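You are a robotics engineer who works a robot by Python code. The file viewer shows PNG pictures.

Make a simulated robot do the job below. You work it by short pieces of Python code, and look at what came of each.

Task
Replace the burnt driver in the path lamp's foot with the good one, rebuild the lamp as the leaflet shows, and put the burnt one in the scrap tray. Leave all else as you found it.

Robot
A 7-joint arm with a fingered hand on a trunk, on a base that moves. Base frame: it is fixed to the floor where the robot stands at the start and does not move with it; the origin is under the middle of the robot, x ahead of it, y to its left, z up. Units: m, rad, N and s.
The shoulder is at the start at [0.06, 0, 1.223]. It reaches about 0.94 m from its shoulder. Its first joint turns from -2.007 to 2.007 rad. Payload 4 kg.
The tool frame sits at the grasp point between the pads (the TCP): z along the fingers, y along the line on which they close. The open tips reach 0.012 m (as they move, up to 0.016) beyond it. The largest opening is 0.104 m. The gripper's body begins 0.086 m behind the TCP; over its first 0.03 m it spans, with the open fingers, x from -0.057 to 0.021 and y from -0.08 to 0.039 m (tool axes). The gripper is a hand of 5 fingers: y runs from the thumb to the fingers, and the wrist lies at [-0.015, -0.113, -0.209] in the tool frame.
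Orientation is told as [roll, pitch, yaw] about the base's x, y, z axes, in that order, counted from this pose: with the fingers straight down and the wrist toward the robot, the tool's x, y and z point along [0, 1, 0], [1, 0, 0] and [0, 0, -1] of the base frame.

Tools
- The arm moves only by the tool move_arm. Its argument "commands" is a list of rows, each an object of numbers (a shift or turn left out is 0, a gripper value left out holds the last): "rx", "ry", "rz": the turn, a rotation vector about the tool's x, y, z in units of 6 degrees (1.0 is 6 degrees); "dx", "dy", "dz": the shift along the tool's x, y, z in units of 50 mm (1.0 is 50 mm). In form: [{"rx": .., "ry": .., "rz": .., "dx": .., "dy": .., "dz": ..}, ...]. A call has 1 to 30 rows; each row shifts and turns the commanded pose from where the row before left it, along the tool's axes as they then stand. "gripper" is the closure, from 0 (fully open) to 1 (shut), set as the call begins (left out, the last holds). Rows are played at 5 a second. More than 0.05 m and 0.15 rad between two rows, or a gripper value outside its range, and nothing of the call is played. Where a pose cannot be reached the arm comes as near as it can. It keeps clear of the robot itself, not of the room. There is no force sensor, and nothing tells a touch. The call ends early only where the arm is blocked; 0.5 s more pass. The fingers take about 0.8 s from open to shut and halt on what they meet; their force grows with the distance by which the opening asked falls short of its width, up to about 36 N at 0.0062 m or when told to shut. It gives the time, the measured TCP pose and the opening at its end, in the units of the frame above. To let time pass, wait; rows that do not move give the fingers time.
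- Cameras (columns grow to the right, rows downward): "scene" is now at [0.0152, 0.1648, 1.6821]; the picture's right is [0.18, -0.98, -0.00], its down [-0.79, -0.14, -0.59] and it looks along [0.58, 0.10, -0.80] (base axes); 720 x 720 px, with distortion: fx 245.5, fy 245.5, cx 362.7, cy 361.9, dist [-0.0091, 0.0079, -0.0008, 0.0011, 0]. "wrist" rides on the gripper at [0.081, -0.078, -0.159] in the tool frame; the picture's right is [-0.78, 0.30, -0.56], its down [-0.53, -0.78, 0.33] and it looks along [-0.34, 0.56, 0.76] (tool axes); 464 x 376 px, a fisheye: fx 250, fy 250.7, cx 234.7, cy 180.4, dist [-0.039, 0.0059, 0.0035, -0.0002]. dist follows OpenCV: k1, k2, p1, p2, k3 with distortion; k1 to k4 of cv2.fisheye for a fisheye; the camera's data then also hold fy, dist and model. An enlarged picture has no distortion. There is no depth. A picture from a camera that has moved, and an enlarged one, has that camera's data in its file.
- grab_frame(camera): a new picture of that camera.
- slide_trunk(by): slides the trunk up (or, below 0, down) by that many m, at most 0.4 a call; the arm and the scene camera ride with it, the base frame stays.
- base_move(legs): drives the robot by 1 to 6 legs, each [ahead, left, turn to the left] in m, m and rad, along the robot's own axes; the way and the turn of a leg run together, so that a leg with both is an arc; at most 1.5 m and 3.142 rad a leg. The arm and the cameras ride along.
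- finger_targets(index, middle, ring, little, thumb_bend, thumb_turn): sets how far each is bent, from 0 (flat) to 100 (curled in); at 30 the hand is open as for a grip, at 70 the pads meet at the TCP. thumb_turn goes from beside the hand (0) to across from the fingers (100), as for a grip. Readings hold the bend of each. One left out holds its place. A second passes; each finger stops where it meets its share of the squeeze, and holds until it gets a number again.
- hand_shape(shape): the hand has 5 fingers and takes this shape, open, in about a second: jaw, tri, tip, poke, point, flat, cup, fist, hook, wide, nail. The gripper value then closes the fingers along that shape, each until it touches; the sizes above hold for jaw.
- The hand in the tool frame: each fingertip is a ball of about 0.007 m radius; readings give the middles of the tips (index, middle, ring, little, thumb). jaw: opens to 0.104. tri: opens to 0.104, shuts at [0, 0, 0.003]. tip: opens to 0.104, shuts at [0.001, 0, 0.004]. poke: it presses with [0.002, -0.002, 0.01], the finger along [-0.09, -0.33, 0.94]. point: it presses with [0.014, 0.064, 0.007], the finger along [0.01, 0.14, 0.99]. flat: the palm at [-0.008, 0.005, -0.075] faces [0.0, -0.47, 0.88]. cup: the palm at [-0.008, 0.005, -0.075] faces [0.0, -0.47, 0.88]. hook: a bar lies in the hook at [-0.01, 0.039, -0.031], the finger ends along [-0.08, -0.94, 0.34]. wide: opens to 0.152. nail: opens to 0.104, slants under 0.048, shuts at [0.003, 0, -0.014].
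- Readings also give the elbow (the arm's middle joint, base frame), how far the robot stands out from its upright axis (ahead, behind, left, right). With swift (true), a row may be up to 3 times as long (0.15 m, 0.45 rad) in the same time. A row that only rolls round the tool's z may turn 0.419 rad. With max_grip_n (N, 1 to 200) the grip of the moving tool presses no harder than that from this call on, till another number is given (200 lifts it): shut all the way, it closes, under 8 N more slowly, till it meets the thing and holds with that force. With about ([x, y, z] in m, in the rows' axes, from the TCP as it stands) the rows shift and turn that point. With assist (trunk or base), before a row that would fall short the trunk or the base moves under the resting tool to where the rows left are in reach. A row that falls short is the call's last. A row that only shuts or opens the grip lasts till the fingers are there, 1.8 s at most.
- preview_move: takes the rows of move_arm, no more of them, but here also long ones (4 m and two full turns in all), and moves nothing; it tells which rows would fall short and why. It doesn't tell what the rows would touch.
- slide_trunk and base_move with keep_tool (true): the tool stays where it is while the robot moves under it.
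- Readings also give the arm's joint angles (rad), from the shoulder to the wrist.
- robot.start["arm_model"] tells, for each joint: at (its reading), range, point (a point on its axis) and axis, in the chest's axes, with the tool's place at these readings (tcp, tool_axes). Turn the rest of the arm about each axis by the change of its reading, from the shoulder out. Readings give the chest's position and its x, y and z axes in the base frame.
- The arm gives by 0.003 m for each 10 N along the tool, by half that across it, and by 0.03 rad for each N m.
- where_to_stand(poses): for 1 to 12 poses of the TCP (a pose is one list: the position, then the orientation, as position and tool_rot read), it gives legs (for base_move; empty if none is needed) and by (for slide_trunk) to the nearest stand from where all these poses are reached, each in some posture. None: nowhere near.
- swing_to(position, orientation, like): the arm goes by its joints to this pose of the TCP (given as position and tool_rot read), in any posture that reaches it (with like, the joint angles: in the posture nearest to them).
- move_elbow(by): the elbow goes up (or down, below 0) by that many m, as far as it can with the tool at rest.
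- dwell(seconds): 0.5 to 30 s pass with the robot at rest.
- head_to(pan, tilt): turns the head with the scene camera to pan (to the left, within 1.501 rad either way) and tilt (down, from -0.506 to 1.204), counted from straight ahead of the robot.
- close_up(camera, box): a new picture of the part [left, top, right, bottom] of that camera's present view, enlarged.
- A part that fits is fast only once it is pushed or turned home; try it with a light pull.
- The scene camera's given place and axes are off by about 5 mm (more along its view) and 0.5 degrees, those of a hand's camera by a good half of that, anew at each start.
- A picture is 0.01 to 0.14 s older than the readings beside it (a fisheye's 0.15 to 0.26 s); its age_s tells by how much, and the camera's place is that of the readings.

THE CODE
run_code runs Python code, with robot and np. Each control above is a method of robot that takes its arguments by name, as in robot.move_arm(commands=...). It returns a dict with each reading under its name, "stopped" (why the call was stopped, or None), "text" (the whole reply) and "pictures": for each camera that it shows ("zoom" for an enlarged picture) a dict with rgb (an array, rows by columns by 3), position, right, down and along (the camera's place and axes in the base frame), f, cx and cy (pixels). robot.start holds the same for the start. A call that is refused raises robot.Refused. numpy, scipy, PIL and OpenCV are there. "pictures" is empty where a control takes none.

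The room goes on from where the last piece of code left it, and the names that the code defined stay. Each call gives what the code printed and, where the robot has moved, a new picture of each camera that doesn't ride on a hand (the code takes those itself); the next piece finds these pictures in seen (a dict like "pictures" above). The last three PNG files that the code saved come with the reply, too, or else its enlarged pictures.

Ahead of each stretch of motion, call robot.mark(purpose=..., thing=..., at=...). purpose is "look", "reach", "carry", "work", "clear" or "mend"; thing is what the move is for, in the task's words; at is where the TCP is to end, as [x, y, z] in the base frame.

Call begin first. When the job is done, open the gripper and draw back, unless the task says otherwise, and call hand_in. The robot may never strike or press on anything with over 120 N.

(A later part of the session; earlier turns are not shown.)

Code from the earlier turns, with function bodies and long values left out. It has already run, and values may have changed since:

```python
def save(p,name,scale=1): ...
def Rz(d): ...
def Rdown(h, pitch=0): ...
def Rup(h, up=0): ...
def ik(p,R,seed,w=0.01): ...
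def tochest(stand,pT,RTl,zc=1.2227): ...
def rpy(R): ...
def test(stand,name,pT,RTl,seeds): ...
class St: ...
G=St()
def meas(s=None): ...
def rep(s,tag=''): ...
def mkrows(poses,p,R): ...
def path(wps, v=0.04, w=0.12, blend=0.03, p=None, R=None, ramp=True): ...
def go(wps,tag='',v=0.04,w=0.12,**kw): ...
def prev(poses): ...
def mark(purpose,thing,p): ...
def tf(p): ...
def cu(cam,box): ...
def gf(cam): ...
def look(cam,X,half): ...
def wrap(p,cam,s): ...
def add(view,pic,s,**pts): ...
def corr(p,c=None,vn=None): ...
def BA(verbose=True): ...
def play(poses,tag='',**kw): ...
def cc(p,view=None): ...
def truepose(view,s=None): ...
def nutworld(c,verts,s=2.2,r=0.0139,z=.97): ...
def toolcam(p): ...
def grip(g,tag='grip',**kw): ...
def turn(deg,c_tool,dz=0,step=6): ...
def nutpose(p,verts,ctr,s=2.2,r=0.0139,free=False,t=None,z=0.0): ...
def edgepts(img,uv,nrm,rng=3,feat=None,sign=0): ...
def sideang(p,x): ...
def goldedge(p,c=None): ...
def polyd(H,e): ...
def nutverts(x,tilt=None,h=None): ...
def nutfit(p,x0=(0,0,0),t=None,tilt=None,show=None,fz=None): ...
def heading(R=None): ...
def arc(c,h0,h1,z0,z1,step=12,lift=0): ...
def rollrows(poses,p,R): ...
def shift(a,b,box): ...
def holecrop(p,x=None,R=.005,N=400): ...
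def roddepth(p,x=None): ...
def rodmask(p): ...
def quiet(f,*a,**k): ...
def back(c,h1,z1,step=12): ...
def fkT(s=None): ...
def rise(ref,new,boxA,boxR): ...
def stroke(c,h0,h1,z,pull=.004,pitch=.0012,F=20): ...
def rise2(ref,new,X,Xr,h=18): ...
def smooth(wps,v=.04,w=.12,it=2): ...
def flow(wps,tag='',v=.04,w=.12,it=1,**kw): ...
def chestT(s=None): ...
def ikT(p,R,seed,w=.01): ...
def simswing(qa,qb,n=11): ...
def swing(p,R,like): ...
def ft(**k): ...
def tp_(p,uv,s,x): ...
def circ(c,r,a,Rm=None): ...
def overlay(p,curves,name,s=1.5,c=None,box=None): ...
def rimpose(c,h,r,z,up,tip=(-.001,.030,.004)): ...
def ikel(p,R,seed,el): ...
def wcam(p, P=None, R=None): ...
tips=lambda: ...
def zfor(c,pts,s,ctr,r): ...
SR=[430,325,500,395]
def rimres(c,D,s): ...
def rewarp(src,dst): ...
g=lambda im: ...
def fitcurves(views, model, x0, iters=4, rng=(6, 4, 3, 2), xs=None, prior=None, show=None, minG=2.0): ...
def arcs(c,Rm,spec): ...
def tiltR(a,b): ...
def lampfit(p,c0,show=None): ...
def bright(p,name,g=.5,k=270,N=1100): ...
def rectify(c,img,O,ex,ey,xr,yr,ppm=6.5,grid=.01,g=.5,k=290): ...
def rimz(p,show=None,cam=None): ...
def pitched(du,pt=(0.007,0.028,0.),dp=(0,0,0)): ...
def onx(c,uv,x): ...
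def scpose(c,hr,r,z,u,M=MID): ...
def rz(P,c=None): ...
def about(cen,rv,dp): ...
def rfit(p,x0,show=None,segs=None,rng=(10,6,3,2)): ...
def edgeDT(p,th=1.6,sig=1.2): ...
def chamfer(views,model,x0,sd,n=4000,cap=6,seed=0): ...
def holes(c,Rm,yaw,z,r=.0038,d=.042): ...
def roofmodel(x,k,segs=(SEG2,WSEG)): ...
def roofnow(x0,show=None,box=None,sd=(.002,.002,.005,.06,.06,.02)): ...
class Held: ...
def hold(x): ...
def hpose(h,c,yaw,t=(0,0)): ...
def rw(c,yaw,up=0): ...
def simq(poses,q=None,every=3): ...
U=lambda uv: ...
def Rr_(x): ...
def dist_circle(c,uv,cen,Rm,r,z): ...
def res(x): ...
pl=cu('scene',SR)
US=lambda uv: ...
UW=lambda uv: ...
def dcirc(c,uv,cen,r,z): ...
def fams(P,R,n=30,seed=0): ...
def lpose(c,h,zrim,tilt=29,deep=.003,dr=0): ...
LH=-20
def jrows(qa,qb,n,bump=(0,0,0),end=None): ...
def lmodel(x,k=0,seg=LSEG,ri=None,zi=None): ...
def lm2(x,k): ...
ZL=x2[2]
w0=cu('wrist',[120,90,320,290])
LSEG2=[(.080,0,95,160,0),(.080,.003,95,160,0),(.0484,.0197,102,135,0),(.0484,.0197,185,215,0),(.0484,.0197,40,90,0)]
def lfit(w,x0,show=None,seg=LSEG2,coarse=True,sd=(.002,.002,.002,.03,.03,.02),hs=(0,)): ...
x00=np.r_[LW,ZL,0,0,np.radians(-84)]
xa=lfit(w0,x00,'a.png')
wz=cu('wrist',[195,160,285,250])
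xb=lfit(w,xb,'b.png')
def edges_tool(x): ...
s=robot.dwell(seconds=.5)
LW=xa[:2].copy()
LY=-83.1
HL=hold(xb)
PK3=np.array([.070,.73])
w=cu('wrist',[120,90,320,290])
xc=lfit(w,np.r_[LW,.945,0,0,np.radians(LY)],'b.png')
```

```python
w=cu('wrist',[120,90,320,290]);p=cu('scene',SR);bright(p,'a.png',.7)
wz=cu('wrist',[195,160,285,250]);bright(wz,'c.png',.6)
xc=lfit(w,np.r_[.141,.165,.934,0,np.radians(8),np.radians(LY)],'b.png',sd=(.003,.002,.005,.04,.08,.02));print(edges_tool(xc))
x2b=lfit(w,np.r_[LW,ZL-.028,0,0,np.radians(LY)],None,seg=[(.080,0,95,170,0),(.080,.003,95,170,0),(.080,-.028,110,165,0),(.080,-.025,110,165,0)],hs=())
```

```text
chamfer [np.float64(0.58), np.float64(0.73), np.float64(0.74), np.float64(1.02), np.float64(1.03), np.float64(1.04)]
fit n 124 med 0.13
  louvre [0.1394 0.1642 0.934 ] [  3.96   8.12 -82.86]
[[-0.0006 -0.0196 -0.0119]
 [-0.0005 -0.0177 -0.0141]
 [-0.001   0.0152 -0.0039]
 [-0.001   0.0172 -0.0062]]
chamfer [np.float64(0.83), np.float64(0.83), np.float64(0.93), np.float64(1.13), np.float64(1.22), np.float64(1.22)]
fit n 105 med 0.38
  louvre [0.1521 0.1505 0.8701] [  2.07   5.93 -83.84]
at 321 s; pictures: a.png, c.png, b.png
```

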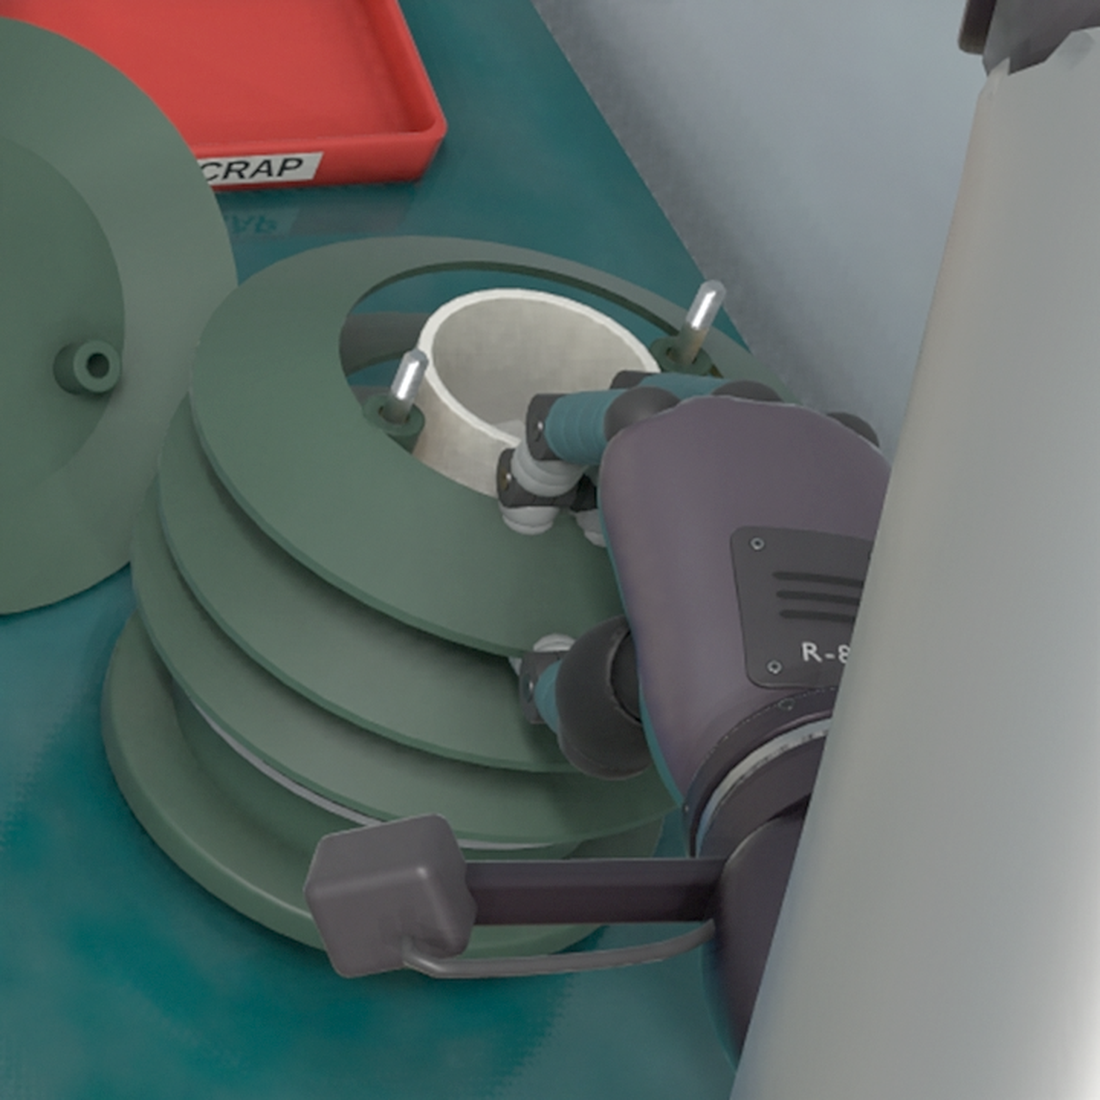

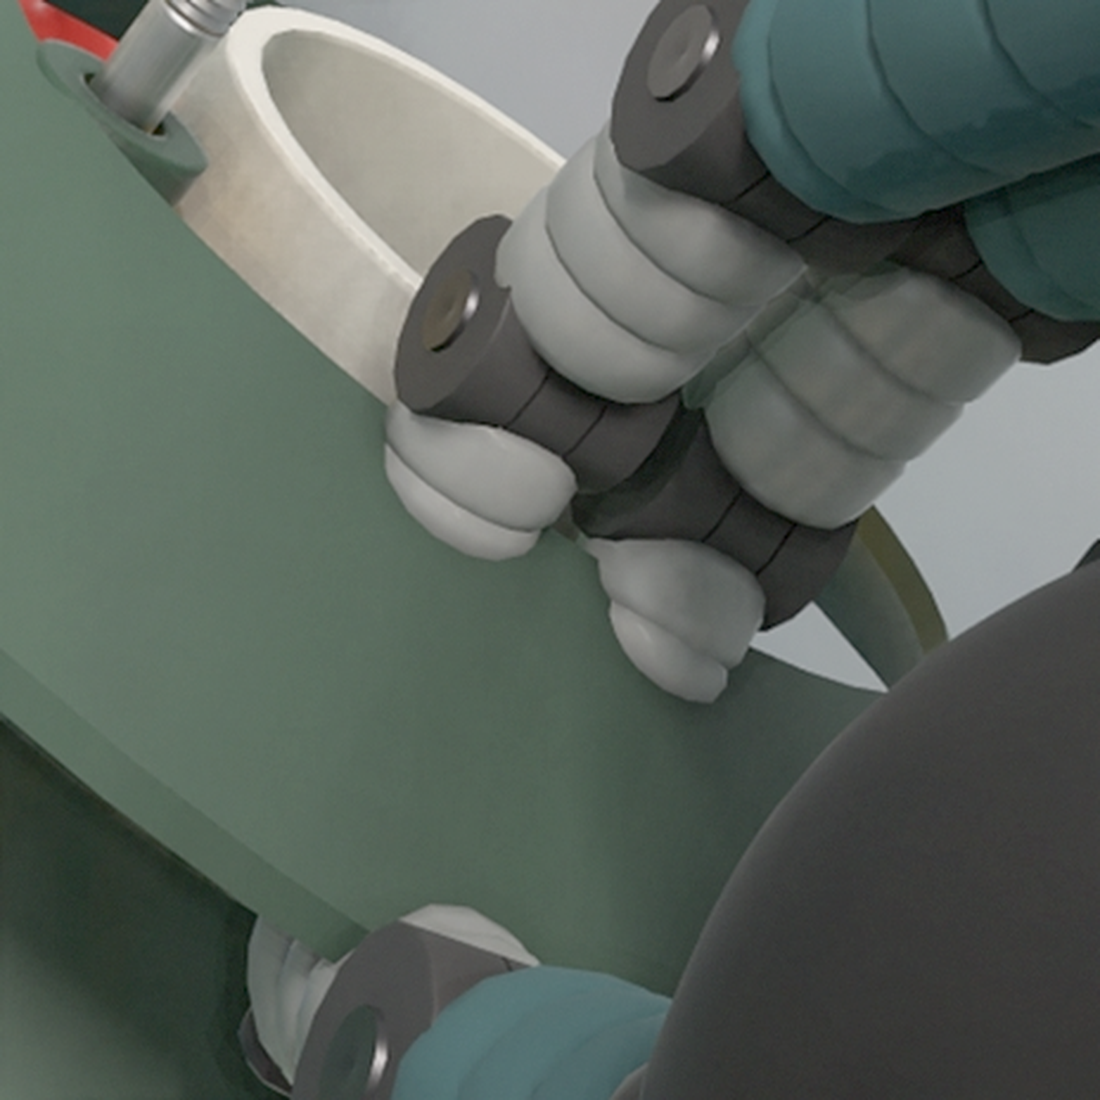

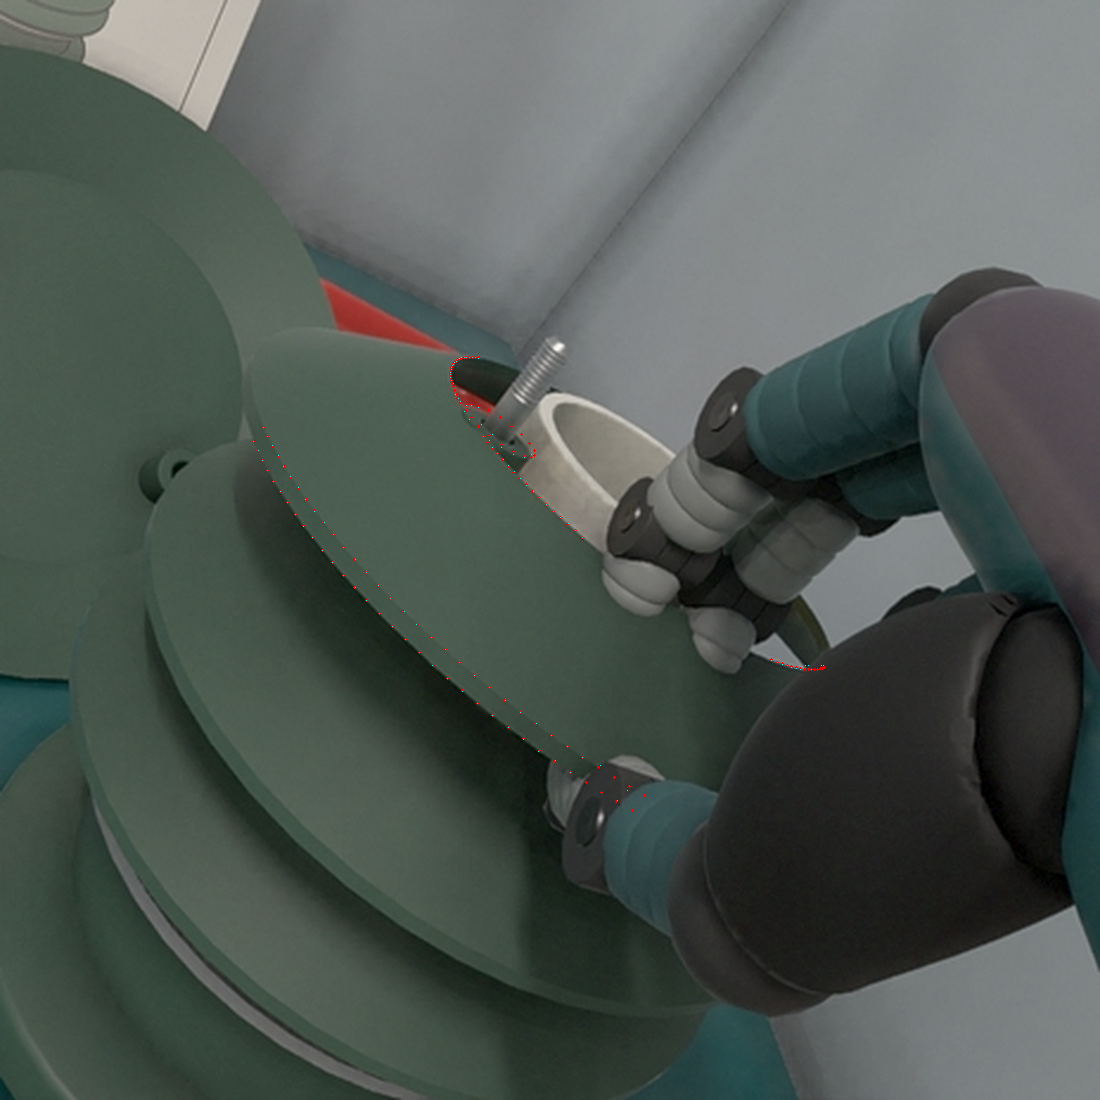

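```python
def lampmodel(x,k):
    Rm=tiltR(x[3],x[4]);z0=.803
    if k==0: seg=[(.080,.8595-z0,95,190,0),(.080,.8625-z0,80,190,0),(.080,.8875-z0,100,185,0),(.080,.8905-z0,80,185,0),(.0295,.9465-z0,-60,140,0),(.0261,.9465-z0,-60,140,0),(.0735,.001,110,150,0)]
    else: seg=[(.080,.8595-z0,105,170,0),(.080,.8625-z0,100,170,0),(.080,.8875-z0,100,185,0),(.080,.8905-z0,95,185,0),(.0295,.9465-z0,30,150,0),(.0261,.9465-z0,30,150,0)]
    return arcs(x[:3],Rm,seg)
for nm,pp in[('before',pl),('now',p)]:
    V=[(pp,corr(pp),None)];x=chamfer(V,lampmodel,np.r_[.143,.165,.806,0,0] if nm=='before' else np.r_[.137,.168,.810,.02,.07],(.003,.003,.003,.02,.03),n=1600)
    x=fitcurves(V,lampmodel,x,xs=[.001]*3+[.01]*2,rng=(4,3,2,2),show=['a.png']);print(nm,np.round(x[:3],4),np.degrees(x[3:]).round(2))
xS=x
V=[(w,wcam(w),None)];md=lambda x,k:lampmodel(x,1)
x=chamfer(V,md,np.r_[.135,.168,.812,.02,.07],(.003,.003,.003,.02,.03),n=1600)
x=fitcurves(V,md,x,xs=[.001]*3+[.01]*2,rng=(4,3,2,2),show=['b.png']);print('wrist',np.round(x[:3],4),np.degrees(x[3:]).round(2));xW=x
```

```text
chamfer [np.float64(0.78), np.float64(0.97), np.float64(0.98), np.float64(0.98), np.float64(0.98), np.float64(1.05)]
fit n 355 med 0.26
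before [0.1516 0.1565 0.7952] [-0.64  0.07]
chamfer [np.float64(0.77), np.float64(0.89), np.float64(0.91), np.float64(0.99), np.float64(1.02), np.float64(1.02)]
fit n 367 med 0.39
now [0.1316 0.1635 0.8052] [1.56 6.48]
chamfer [np.float64(0.5), np.float64(0.5), np.float64(0.51), np.float64(0.51), np.float64(0.53), np.float64(0.98)]
fit n 228 med 0.29
wrist [0.133  0.1716 0.8136] [3.75 4.77]
at 321 s; pictures: a.png, b.png
```

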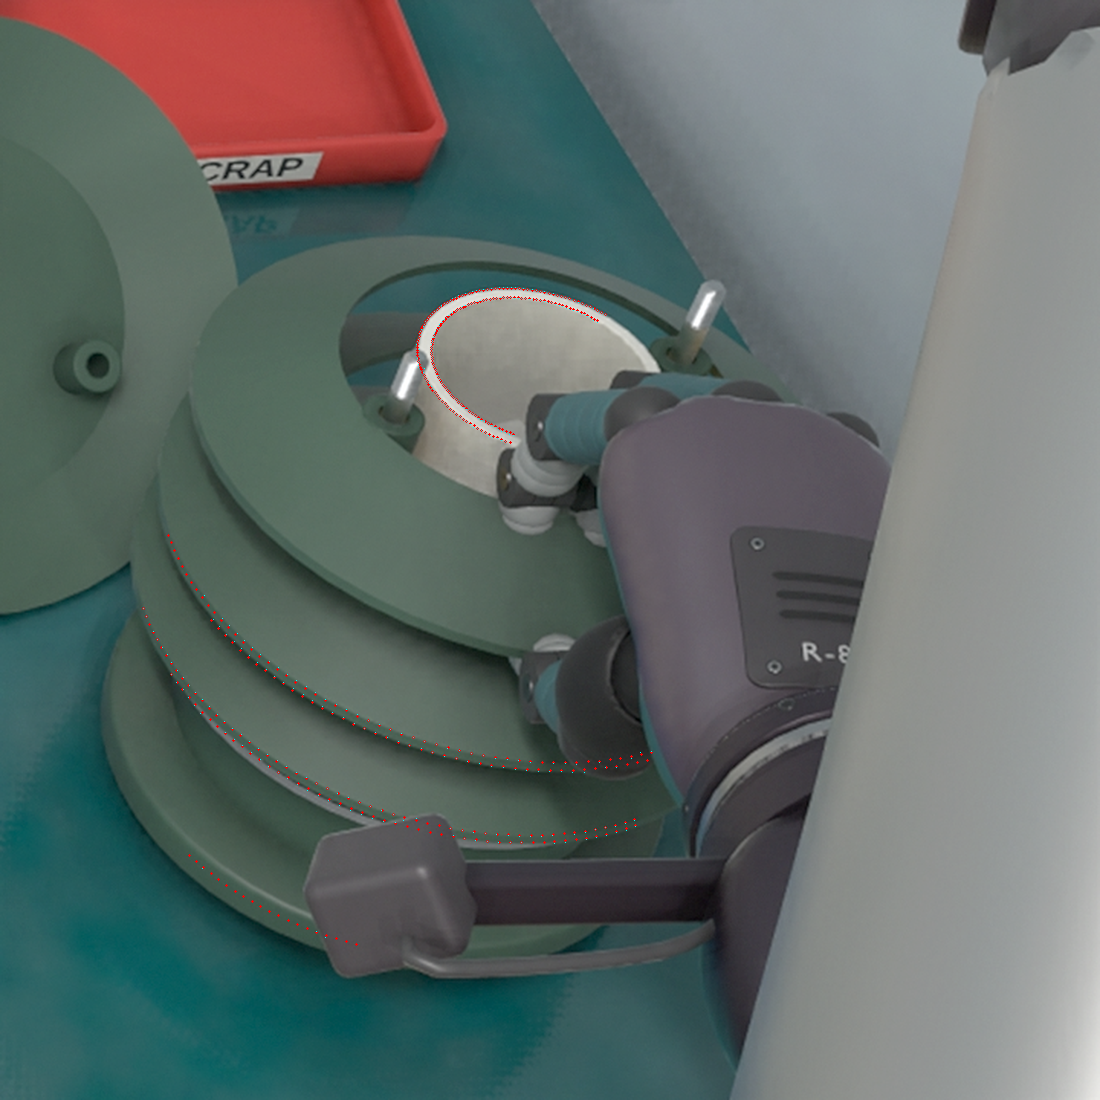

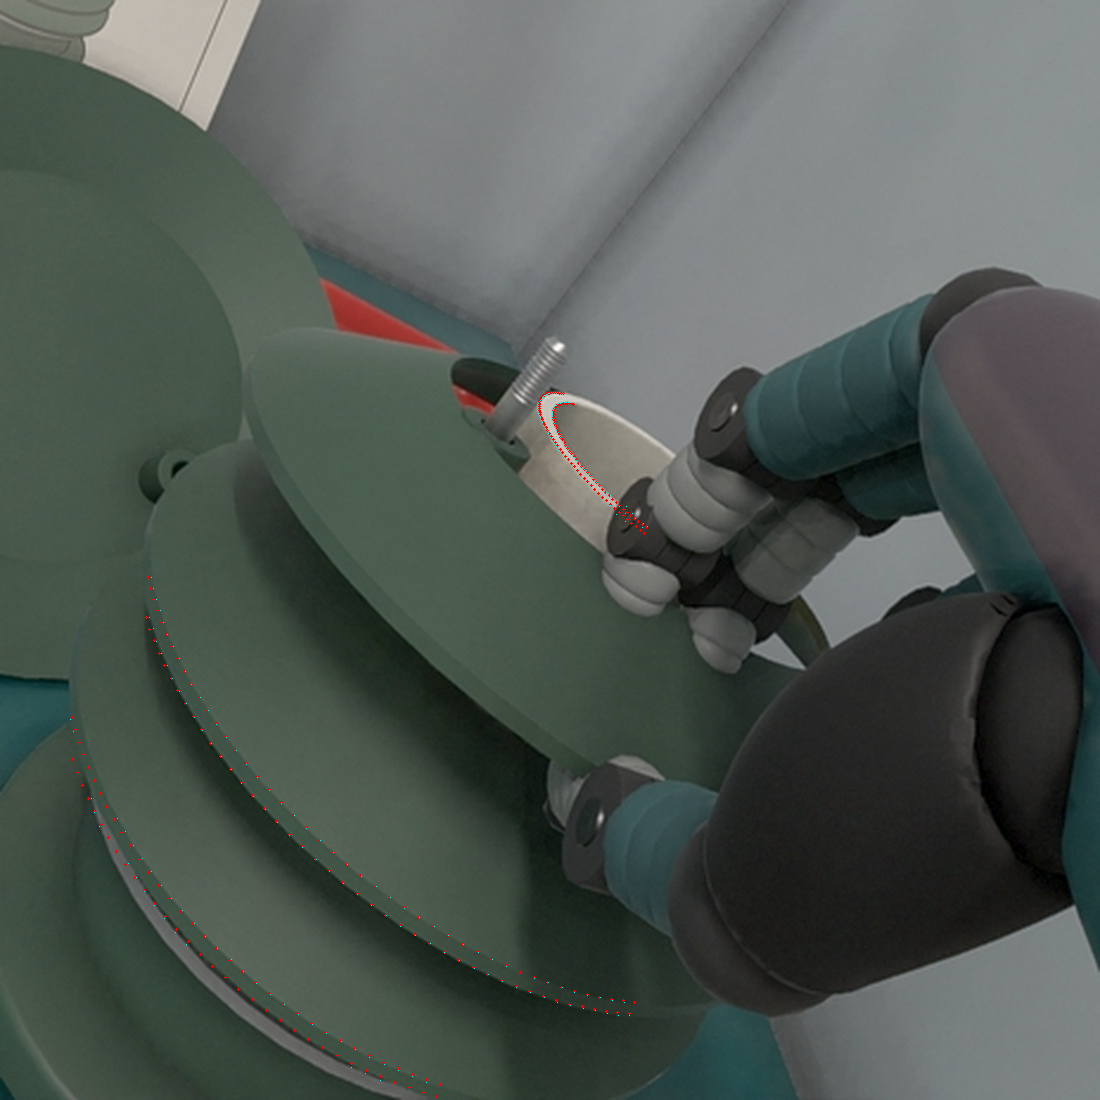

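```python
tl=np.radians([2.9,5.4]);d=np.array([tl[1],-tl[0]]);d/=np.linalg.norm(d)
piv=np.r_[xW[:2]+.074*d,.805]
wps=[about(piv,-np.r_[tl,0]*a,np.array([0,0,-.0025])*a) for a in(.33,.66,1.)]
mark('mend','lamp',wps[-1][0]);print(wps[-1][0]-G.p)
go(wps,'let down',v=.003,w=.02)
print(G.s['bend'],G.s['fingertips'],'fk-cmd mm',np.round((fkT()[0]-G.p)*1e3,1))
w=cu('wrist',[120,90,320,290]);p=cu('scene',SR)
V=[(p,corr(p),None)];x=chamfer(V,lampmodel,np.r_[.135,.165,.798,0,0],(.003,.003,.003,.02,.02),n=1600)
x=fitcurves(V,lampmodel,x,xs=[.001]*3+[.01]*2,rng=(4,3,2,2),show=['a.png']);print('scene',np.round(x[:3],4),np.degrees(x[3:]).round(2))
V=[(w,wcam(w),None)]
x=chamfer(V,md,np.r_[.132,.172,.803,0,0],(.003,.003,.003,.02,.02),n=1600)
x=fitcurves(V,md,x,xs=[.001]*3+[.01]*2,rng=(4,3,2,2));print('wrist',np.round(x[:3],4),np.degrees(x[3:]).round(2));xW=x
xc=lfit(w,np.r_[.128,.171,.923,.01,np.radians(2.5),np.radians(LY)],'b.png',sd=(.003,.002,.004,.04,.05,.02));print(edges_tool(xc))
```

```text
[-0.0127  0.0068 -0.0162]
let down t 323.8 stop None pos [0.0757 0.1921 0.9322] err mm [1.2 0.4 1.6] rot [ 0.21 -0.28 -0.03] open 0.0183 q [ 0.21  1.14 -0.23  1.9  -0.4  -1.29  0.26] elb [-0.12  0.33  1.37]
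[67.0, 70.0, 100.0, 100.0, 62.0, 100.0] [[0.0075, 0.0134, 0.0034], [-0.0085, 0.0094, 0.0009], [-0.0248, -0.0046, -0.0649], [-0.0363, -0.0051, -0.071], [0.0001, -0.0139, 0.0012]] fk-cmd mm [-1.9  0.5  3.5]
chamfer [np.float64(0.68), np.float64(0.68), np.float64(0.68), np.float64(0.68), np.float64(0.69), np.float64(0.69)]
fit n 363 med 0.31
scene [0.13   0.1642 0.7985] [-0.66  1.12]
chamfer [np.float64(0.51), np.float64(0.51), np.float64(0.52), np.float64(0.91), np.float64(1.07), np.float64(1.14)]
fit n 231 med 0.29
wrist [0.1292 0.1731 0.8022] [1.49 0.26]
chamfer [np.float64(0.57), np.float64(0.57), np.float64(0.58), np.float64(0.67), np.float64(0.76), np.float64(0.77)]
fit n 121 med 0.21
  louvre [0.127  0.1699 0.9228] [  1.58   3.41 -85.63]
[[-0.0021 -0.0197 -0.0122]
 [-0.0021 -0.0177 -0.0144]
 [-0.0023  0.015  -0.0037]
 [-0.0023  0.017  -0.006 ]]
at 324 s; pictures: scene, a.png, b.png
```

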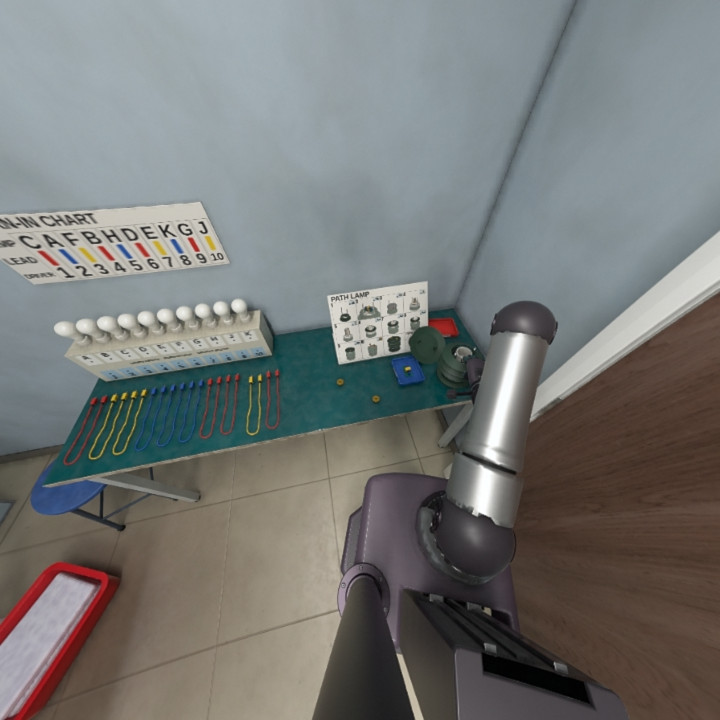

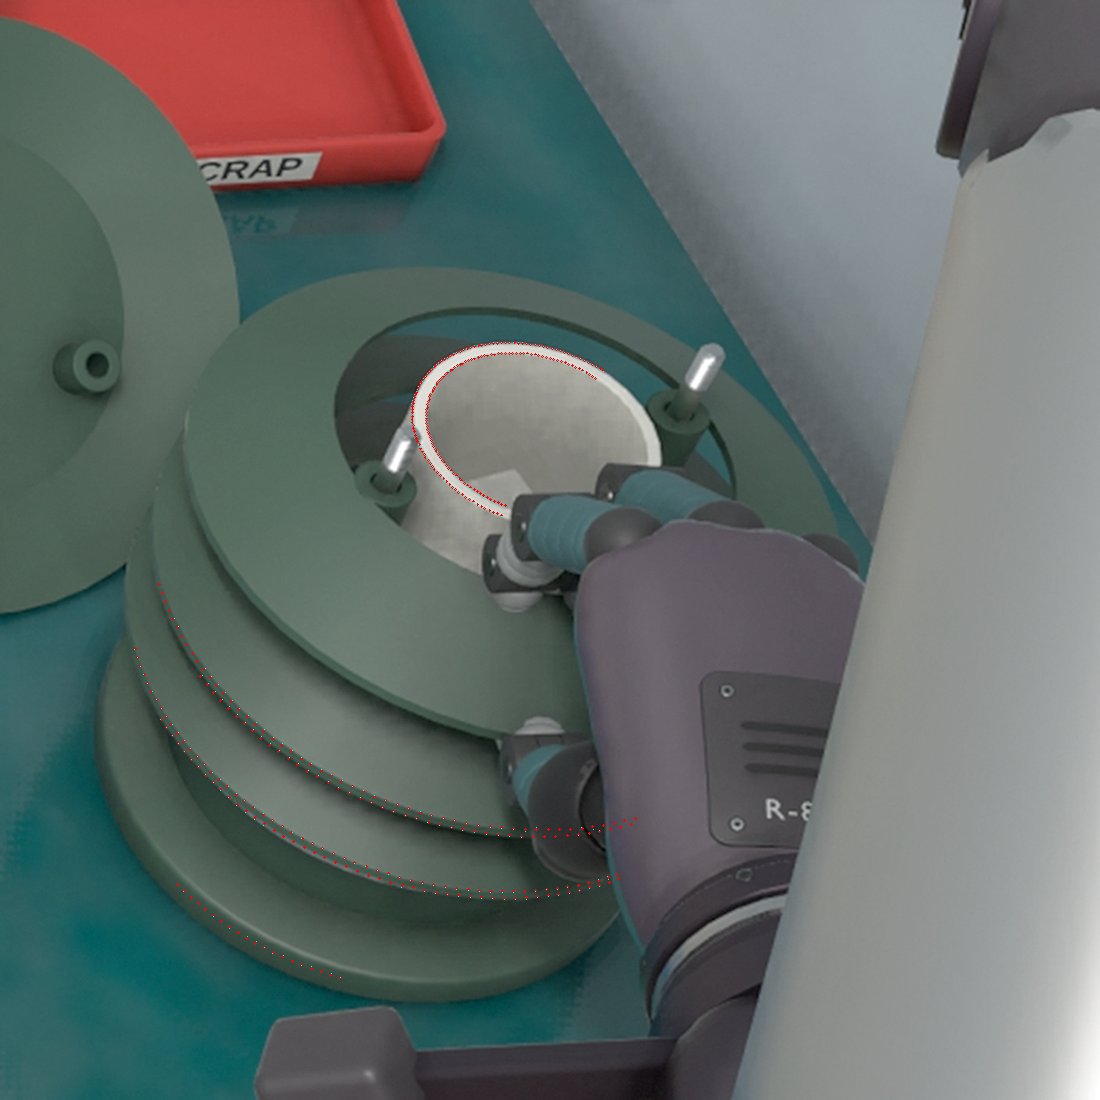

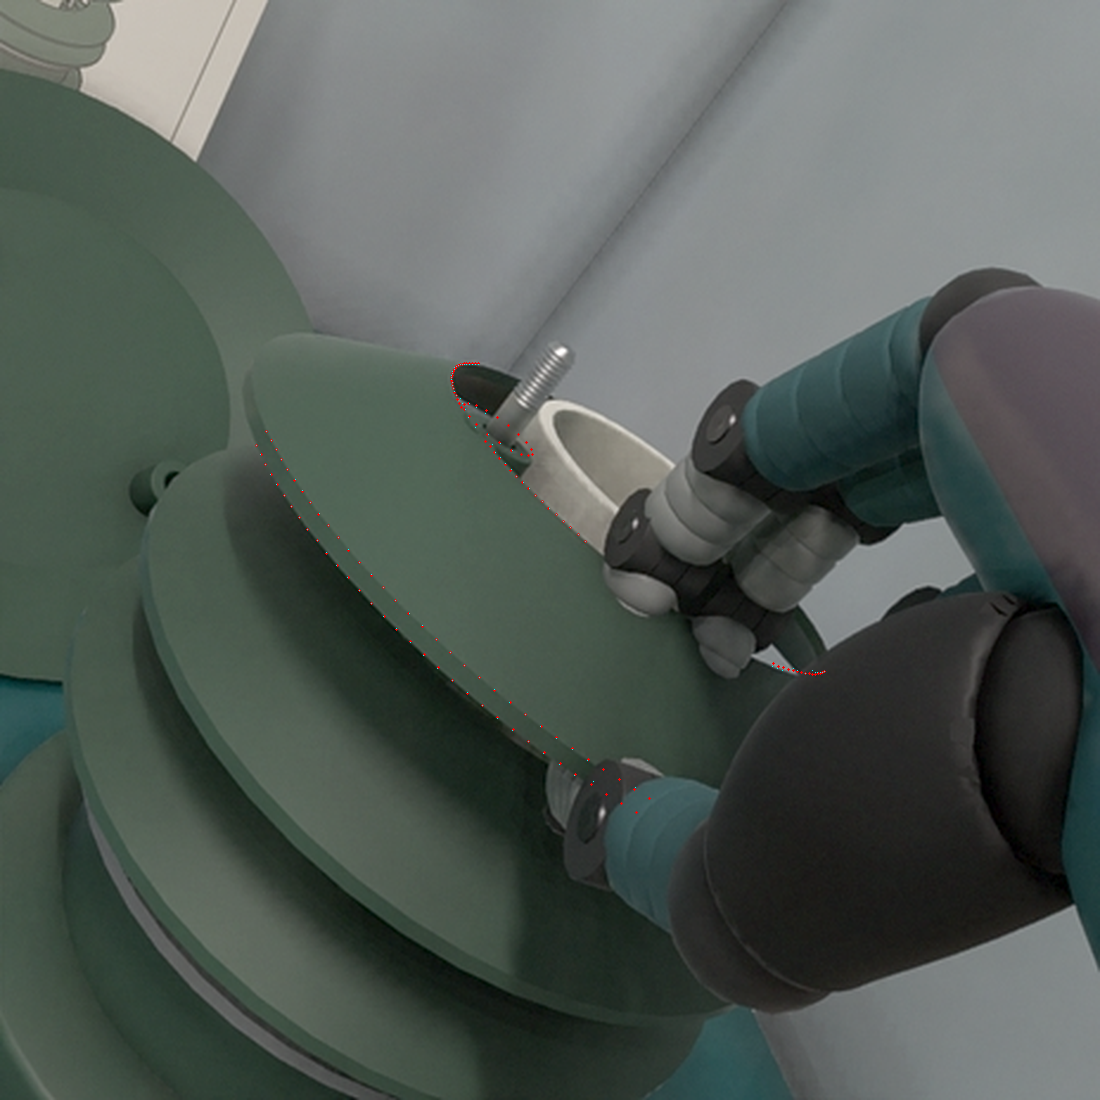

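```python
LW=np.array([.1285,.171])
P1,R1=lpose(LW,LH,ZL,deep=.0005,dr=.0025)
mark('mend','top louvre',P1)
half=path([(P1,R1)],.004,.04)
print(len(half),P1-G.p)
play(half[:2],'ease',gripper=.68)
play(half[2:],'open',gripper=.58)
print(G.s['bend'],G.s['fingertips'],'fk-cmd mm',np.round((fkT()[0]-G.p)*1e3,1))
w=cu('wrist',[120,90,320,290]);p=cu('scene',SR);save(p,'a.png',1)
xa=lfit(w,np.r_[LW,ZL,0,0,np.radians(-85)],'b.png',sd=(.002,.002,.003,.02,.02,.03));print(edges_tool(xa))
```

```text
5 [-0.0086  0.0021 -0.0014]
ease t 324.8 stop None pos [0.0707 0.1929 0.9309] err mm [-0.5  0.4  0.9] rot [-0.03 -0.1  -0.05] open 0.0342 q [ 0.19  1.11 -0.24  1.92 -0.41 -1.21  0.27] elb [-0.12  0.34  1.38]
open t 326.1 stop None pos [0.0668 0.1951 0.9296] err mm [0.9 1.4 0.4] rot [-0.29 -0.07  0.37] open 0.0439 q [ 0.17  1.06 -0.26  1.92 -0.44 -1.08  0.3 ] elb [-0.13  0.35  1.39]
[53.0, 53.0, 95.0, 96.0, 53.0, 100.0] [[0.0099, 0.0288, 0.0043], [-0.0091, 0.0289, 0.0033], [-0.0253, -0.0069, -0.056], [-0.0358, -0.0074, -0.0621], [0.0003, -0.0295, 0.0032]] fk-cmd mm [0.1 0.5 1.9]
chamfer [np.float64(0.32), np.float64(0.32), np.float64(0.32), np.float64(0.32), np.float64(0.32), np.float64(0.39)]
fit n 135 med 0.12
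  louvre [0.1228 0.17   0.9164] [  0.26   0.18 -83.1 ]
[[-0.0029 -0.0221  0.0019]
 [-0.0029 -0.0206 -0.0007]
 [-0.003   0.0137  0.0028]
 [-0.003   0.0151  0.0001]]
at 326 s; pictures: scene, a.png, b.png
```

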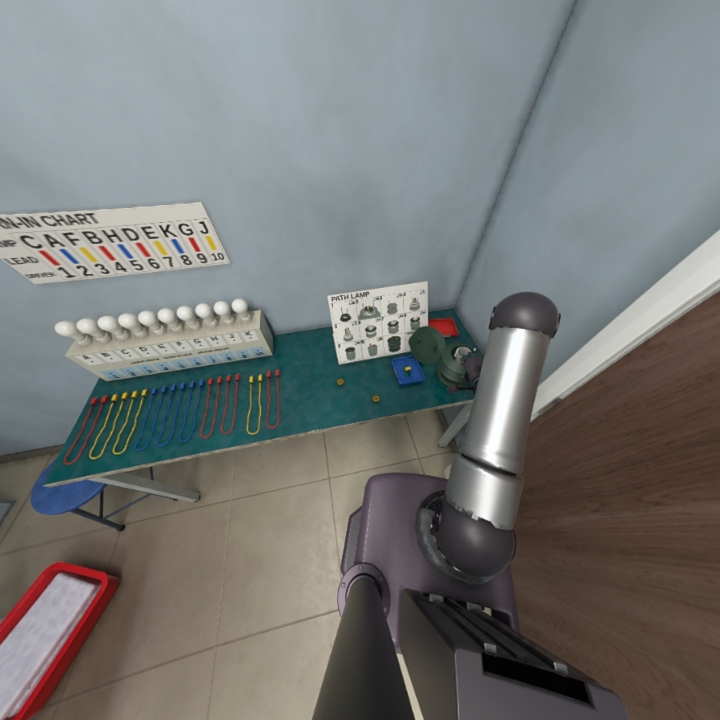

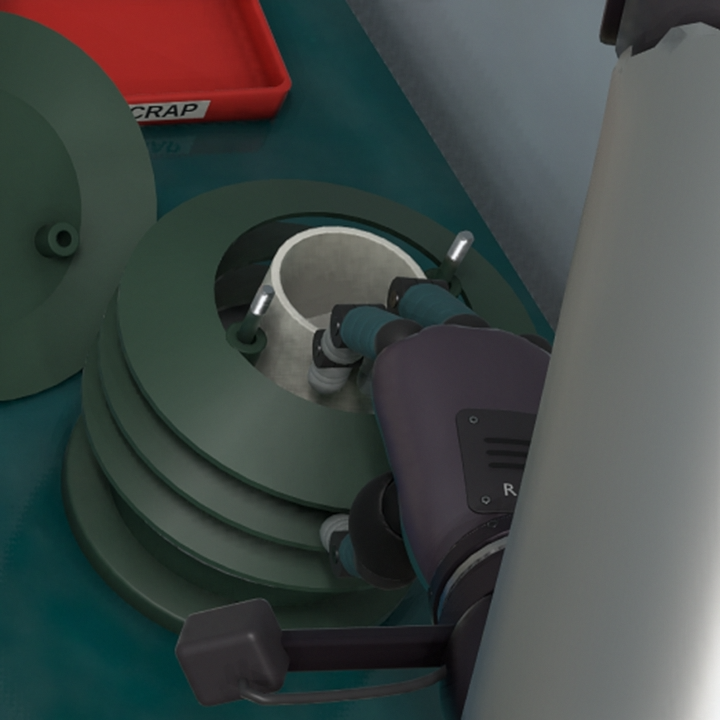

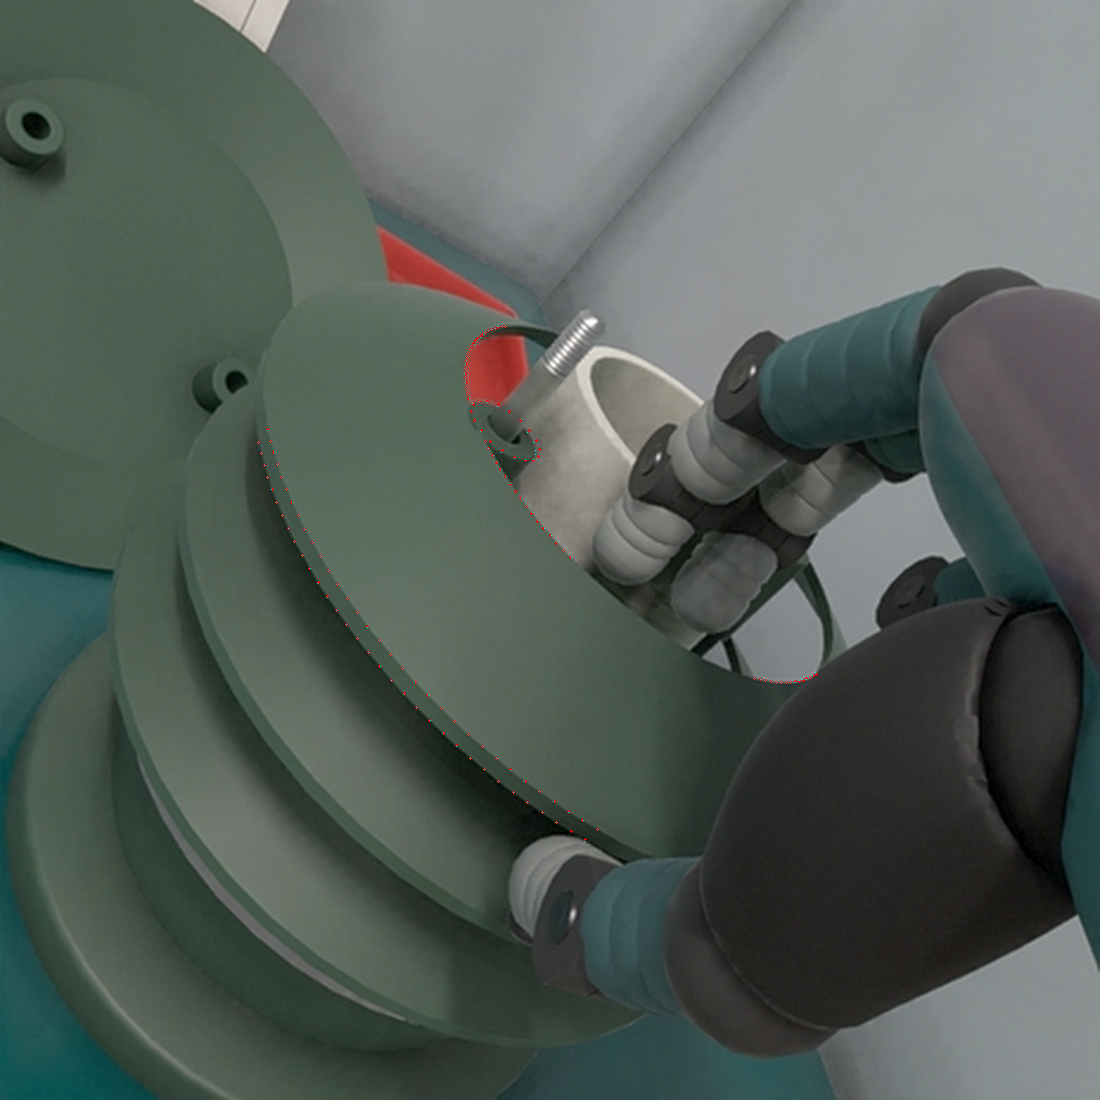

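```python
LW=xa[:2].copy();ZL=xa[2]
def lpose(c,h,zrim,tilt=26.5,zc=.0023,yc=-.001):
    R=Rdown(h,tilt);u=np.r_[np.cos(np.radians(h)),np.sin(np.radians(h)),0]
    mid=np.r_[c[0],c[1],zrim+.00985]-.0642*u
    return mid-R@np.array([0,yc,zc]),R
P1,R1=lpose(LW,LH,ZL);print(P1-G.p)
mark('reach','top louvre',P1)
go([(P1,R1)],'centre',v=.004,w=.04)
grip(1.0,max_grip_n=6)
w=cu('wrist',[120,90,320,290]);wz=cu('wrist',[195,160,285,250]);bright(wz,'a.png',.6)
xb=lfit(w,xa,'b.png');print(edges_tool(xb))
s=robot.dwell(seconds=.5);G.s=s;print(s['time_s'],s['bend'],s['fingertips'],s['opening'])
w=cu('wrist',[120,90,320,290]);xb=lfit(w,xb,'b.png',coarse=False);print(edges_tool(xb))
```

```text
[-0.0036 -0.0018 -0.0004]
centre t 327.0 stop None pos [0.0631 0.1923 0.93  ] err mm [0.8 0.3 1.2] rot [-0.12  0.26  0.18] open 0.0438 q [ 0.17  1.03 -0.26  1.92 -0.48 -1.02  0.32] elb [-0.13  0.35  1.4 ]
grip t 328.4 stop None pos [0.0636 0.1921 0.93  ] err mm [1.2 0.2 1.2] rot [-0.11  0.31  0.18] open 0.0337 q [ 0.17  1.03 -0.26  1.92 -0.48 -1.01  0.33] elb [-0.13  0.35  1.4 ]
   tips [[0.0087, 0.0236, 0.0043], [-0.0086, 0.0241, 0.0032], [-0.024, -0.0075, -0.0614], [-0.0352, -0.0076, -0.0668], [-0.0001, -0.0242, 0.0025]] [57.0, 57.0, 99.0, 100.0, 58.0, 100.0]
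chamfer [np.float64(0.38), np.float64(0.38), np.float64(0.38), np.float64(0.39), np.float64(0.39), np.float64(0.43)]
fit n 137 med 0.13
  louvre [0.1238 0.1707 0.9169] [  0.1   -1.16 -83.31]
[[ 0.0011 -0.0194  0.0053]
 [ 0.001  -0.0181  0.0026]
 [ 0.0009  0.0163  0.0038]
 [ 0.0009  0.0176  0.0011]]
328.9 [57.0, 57.0, 100.0, 100.0, 58.0, 100.0] [[0.0087, 0.0236, 0.0043], [-0.0086, 0.0241, 0.0032], [-0.0246, -0.0061, -0.0633], [-0.0359, -0.0064, -0.0682], [-0.0001, -0.0242, 0.0025]] 0.0337
fit n 137 med 0.13
  louvre [0.1238 0.1707 0.9169] [  0.08  -1.21 -83.18]
[[ 0.0011 -0.0194  0.0054]
 [ 0.001  -0.0181  0.0027]
 [ 0.0009  0.0163  0.0039]
 [ 0.0009  0.0176  0.0012]]
at 329 s; pictures: scene, a.png, b.png
```

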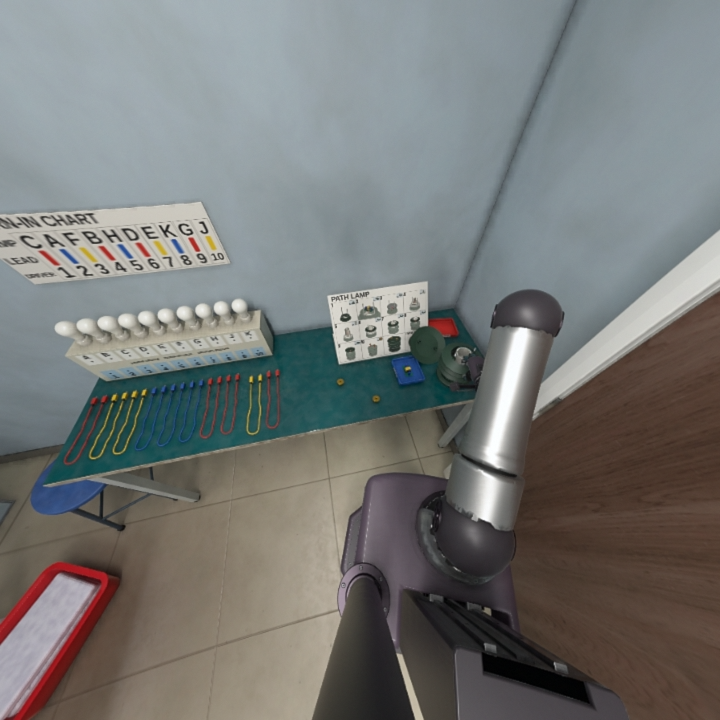

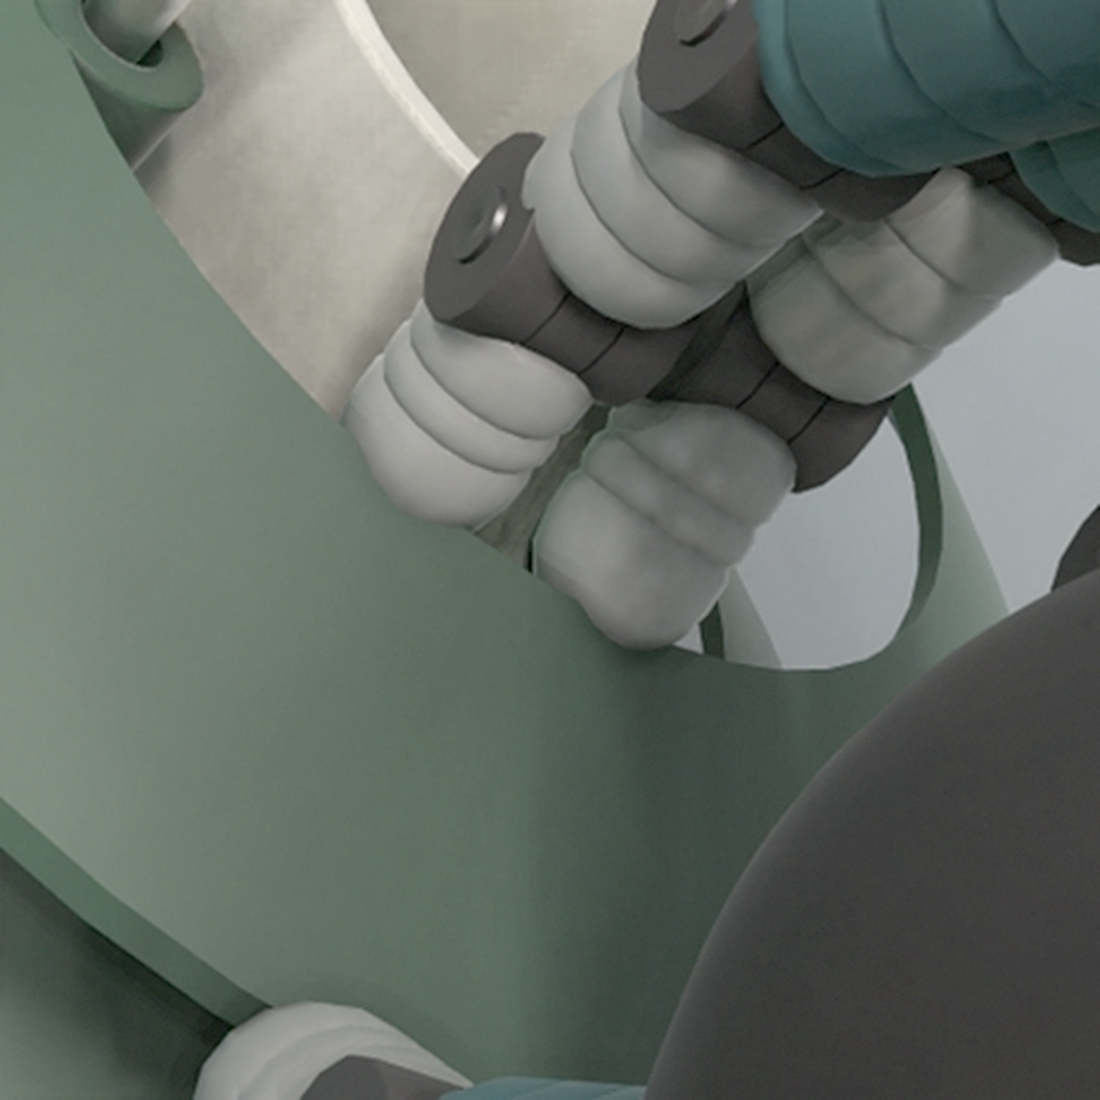

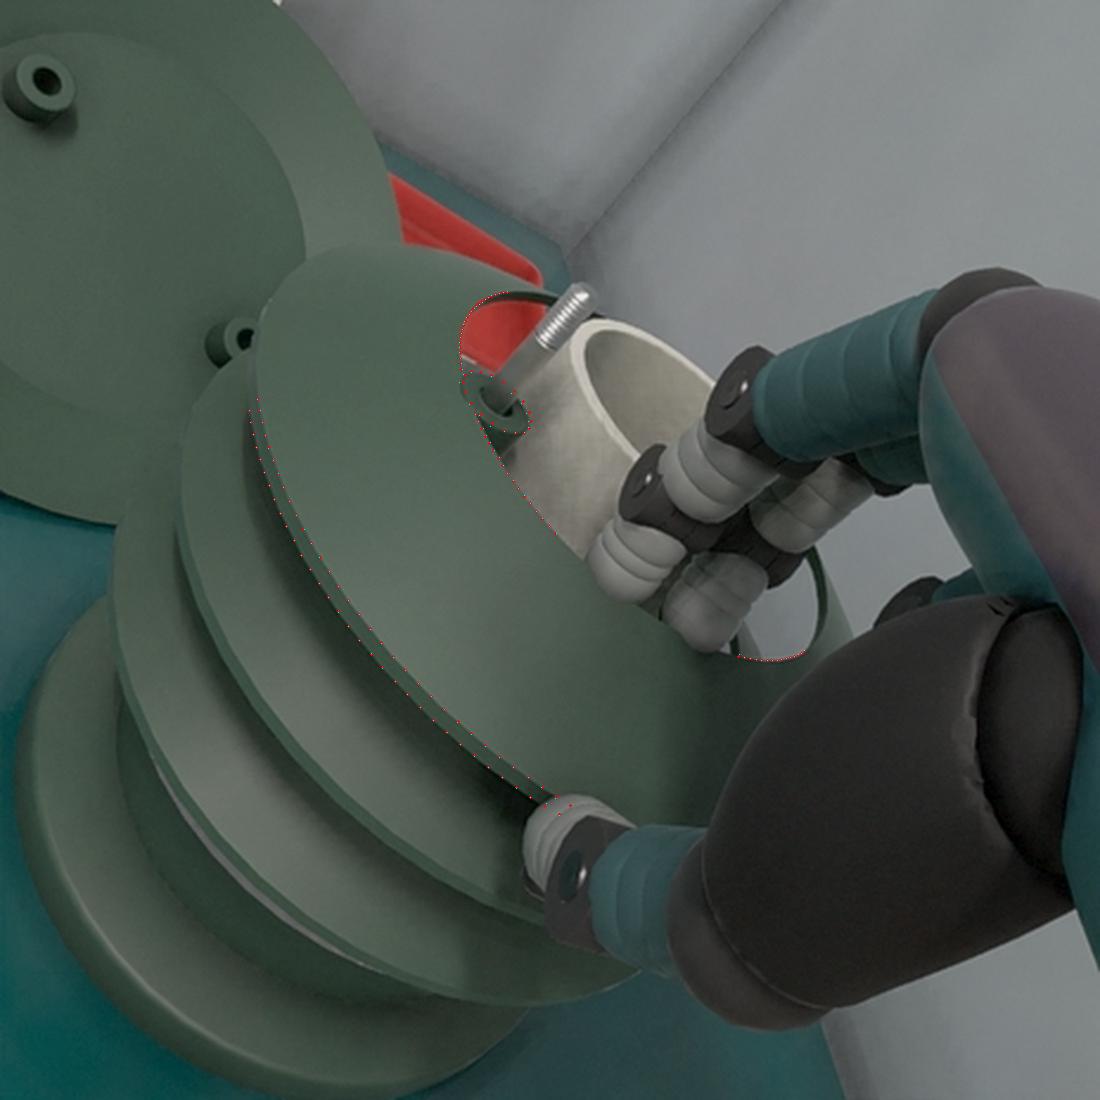

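```python
mark('carry','top louvre',hpose(hold(xb),np.r_[PK3,.8115],LY+20)[0])
go([(G.p+[0,0,.008],None)],'lift',v=.004)
print(G.s['bend'],G.s['fingertips'],'fk-cmd mm',np.round((fkT()[0]-G.p)*1e3,1))
w=cu('wrist',[120,90,320,290])
xc=lfit(w,xb+[0,0,.006,0,0,0],'b.png',sd=(.001,.001,.003,.02,.04,.01));print(edges_tool(xc))
def lampw(w,c=None,show=None,md=md):
    V=[(w,wcam(w),None)];x=fitcurves(V,md,np.r_[LW if c is None else c,.8035,0,0],xs=[.001]*3+[.01]*2,rng=(6,4,3,2),show=[show]);print('  lamp',np.round(x[:3],4),np.degrees(x[3:]).round(2));return x
lampw(w)
```

```text
lift t 330.2 stop None pos [0.0629 0.1916 0.938 ] err mm [ 0.6 -0.3  1.2] rot [-0.15  0.33  0.15] open 0.0271 q [ 0.17  1.01 -0.27  1.93 -0.49 -1.    0.33] elb [-0.13  0.35  1.41]
[62.0, 61.0, 100.0, 100.0, 61.0, 100.0] [[0.0076, 0.0172, 0.0038], [-0.0091, 0.0204, 0.0031], [-0.0254, -0.0052, -0.0632], [-0.0358, -0.0057, -0.0683], [0.0013, -0.0156, 0.0006]] fk-cmd mm [-1.4 -0.6  1.6]
chamfer [np.float64(0.39), np.float64(0.4), np.float64(0.4), np.float64(0.4), np.float64(0.42), np.float64(0.48)]
fit n 134 med 0.13
  louvre [0.1249 0.1712 0.9165] [  0.08  -0.95 -82.2 ]
[[ 0.0019 -0.0222  0.013 ]
 [ 0.0019 -0.0209  0.0103]
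 [ 0.0018  0.0135  0.0116]
 [ 0.0018  0.0148  0.0089]]
fit n 265 med 0.24
  lamp [0.1262 0.1701 0.8024] [-0.29  0.03]
at 331 s; pictures: scene, b.png
```

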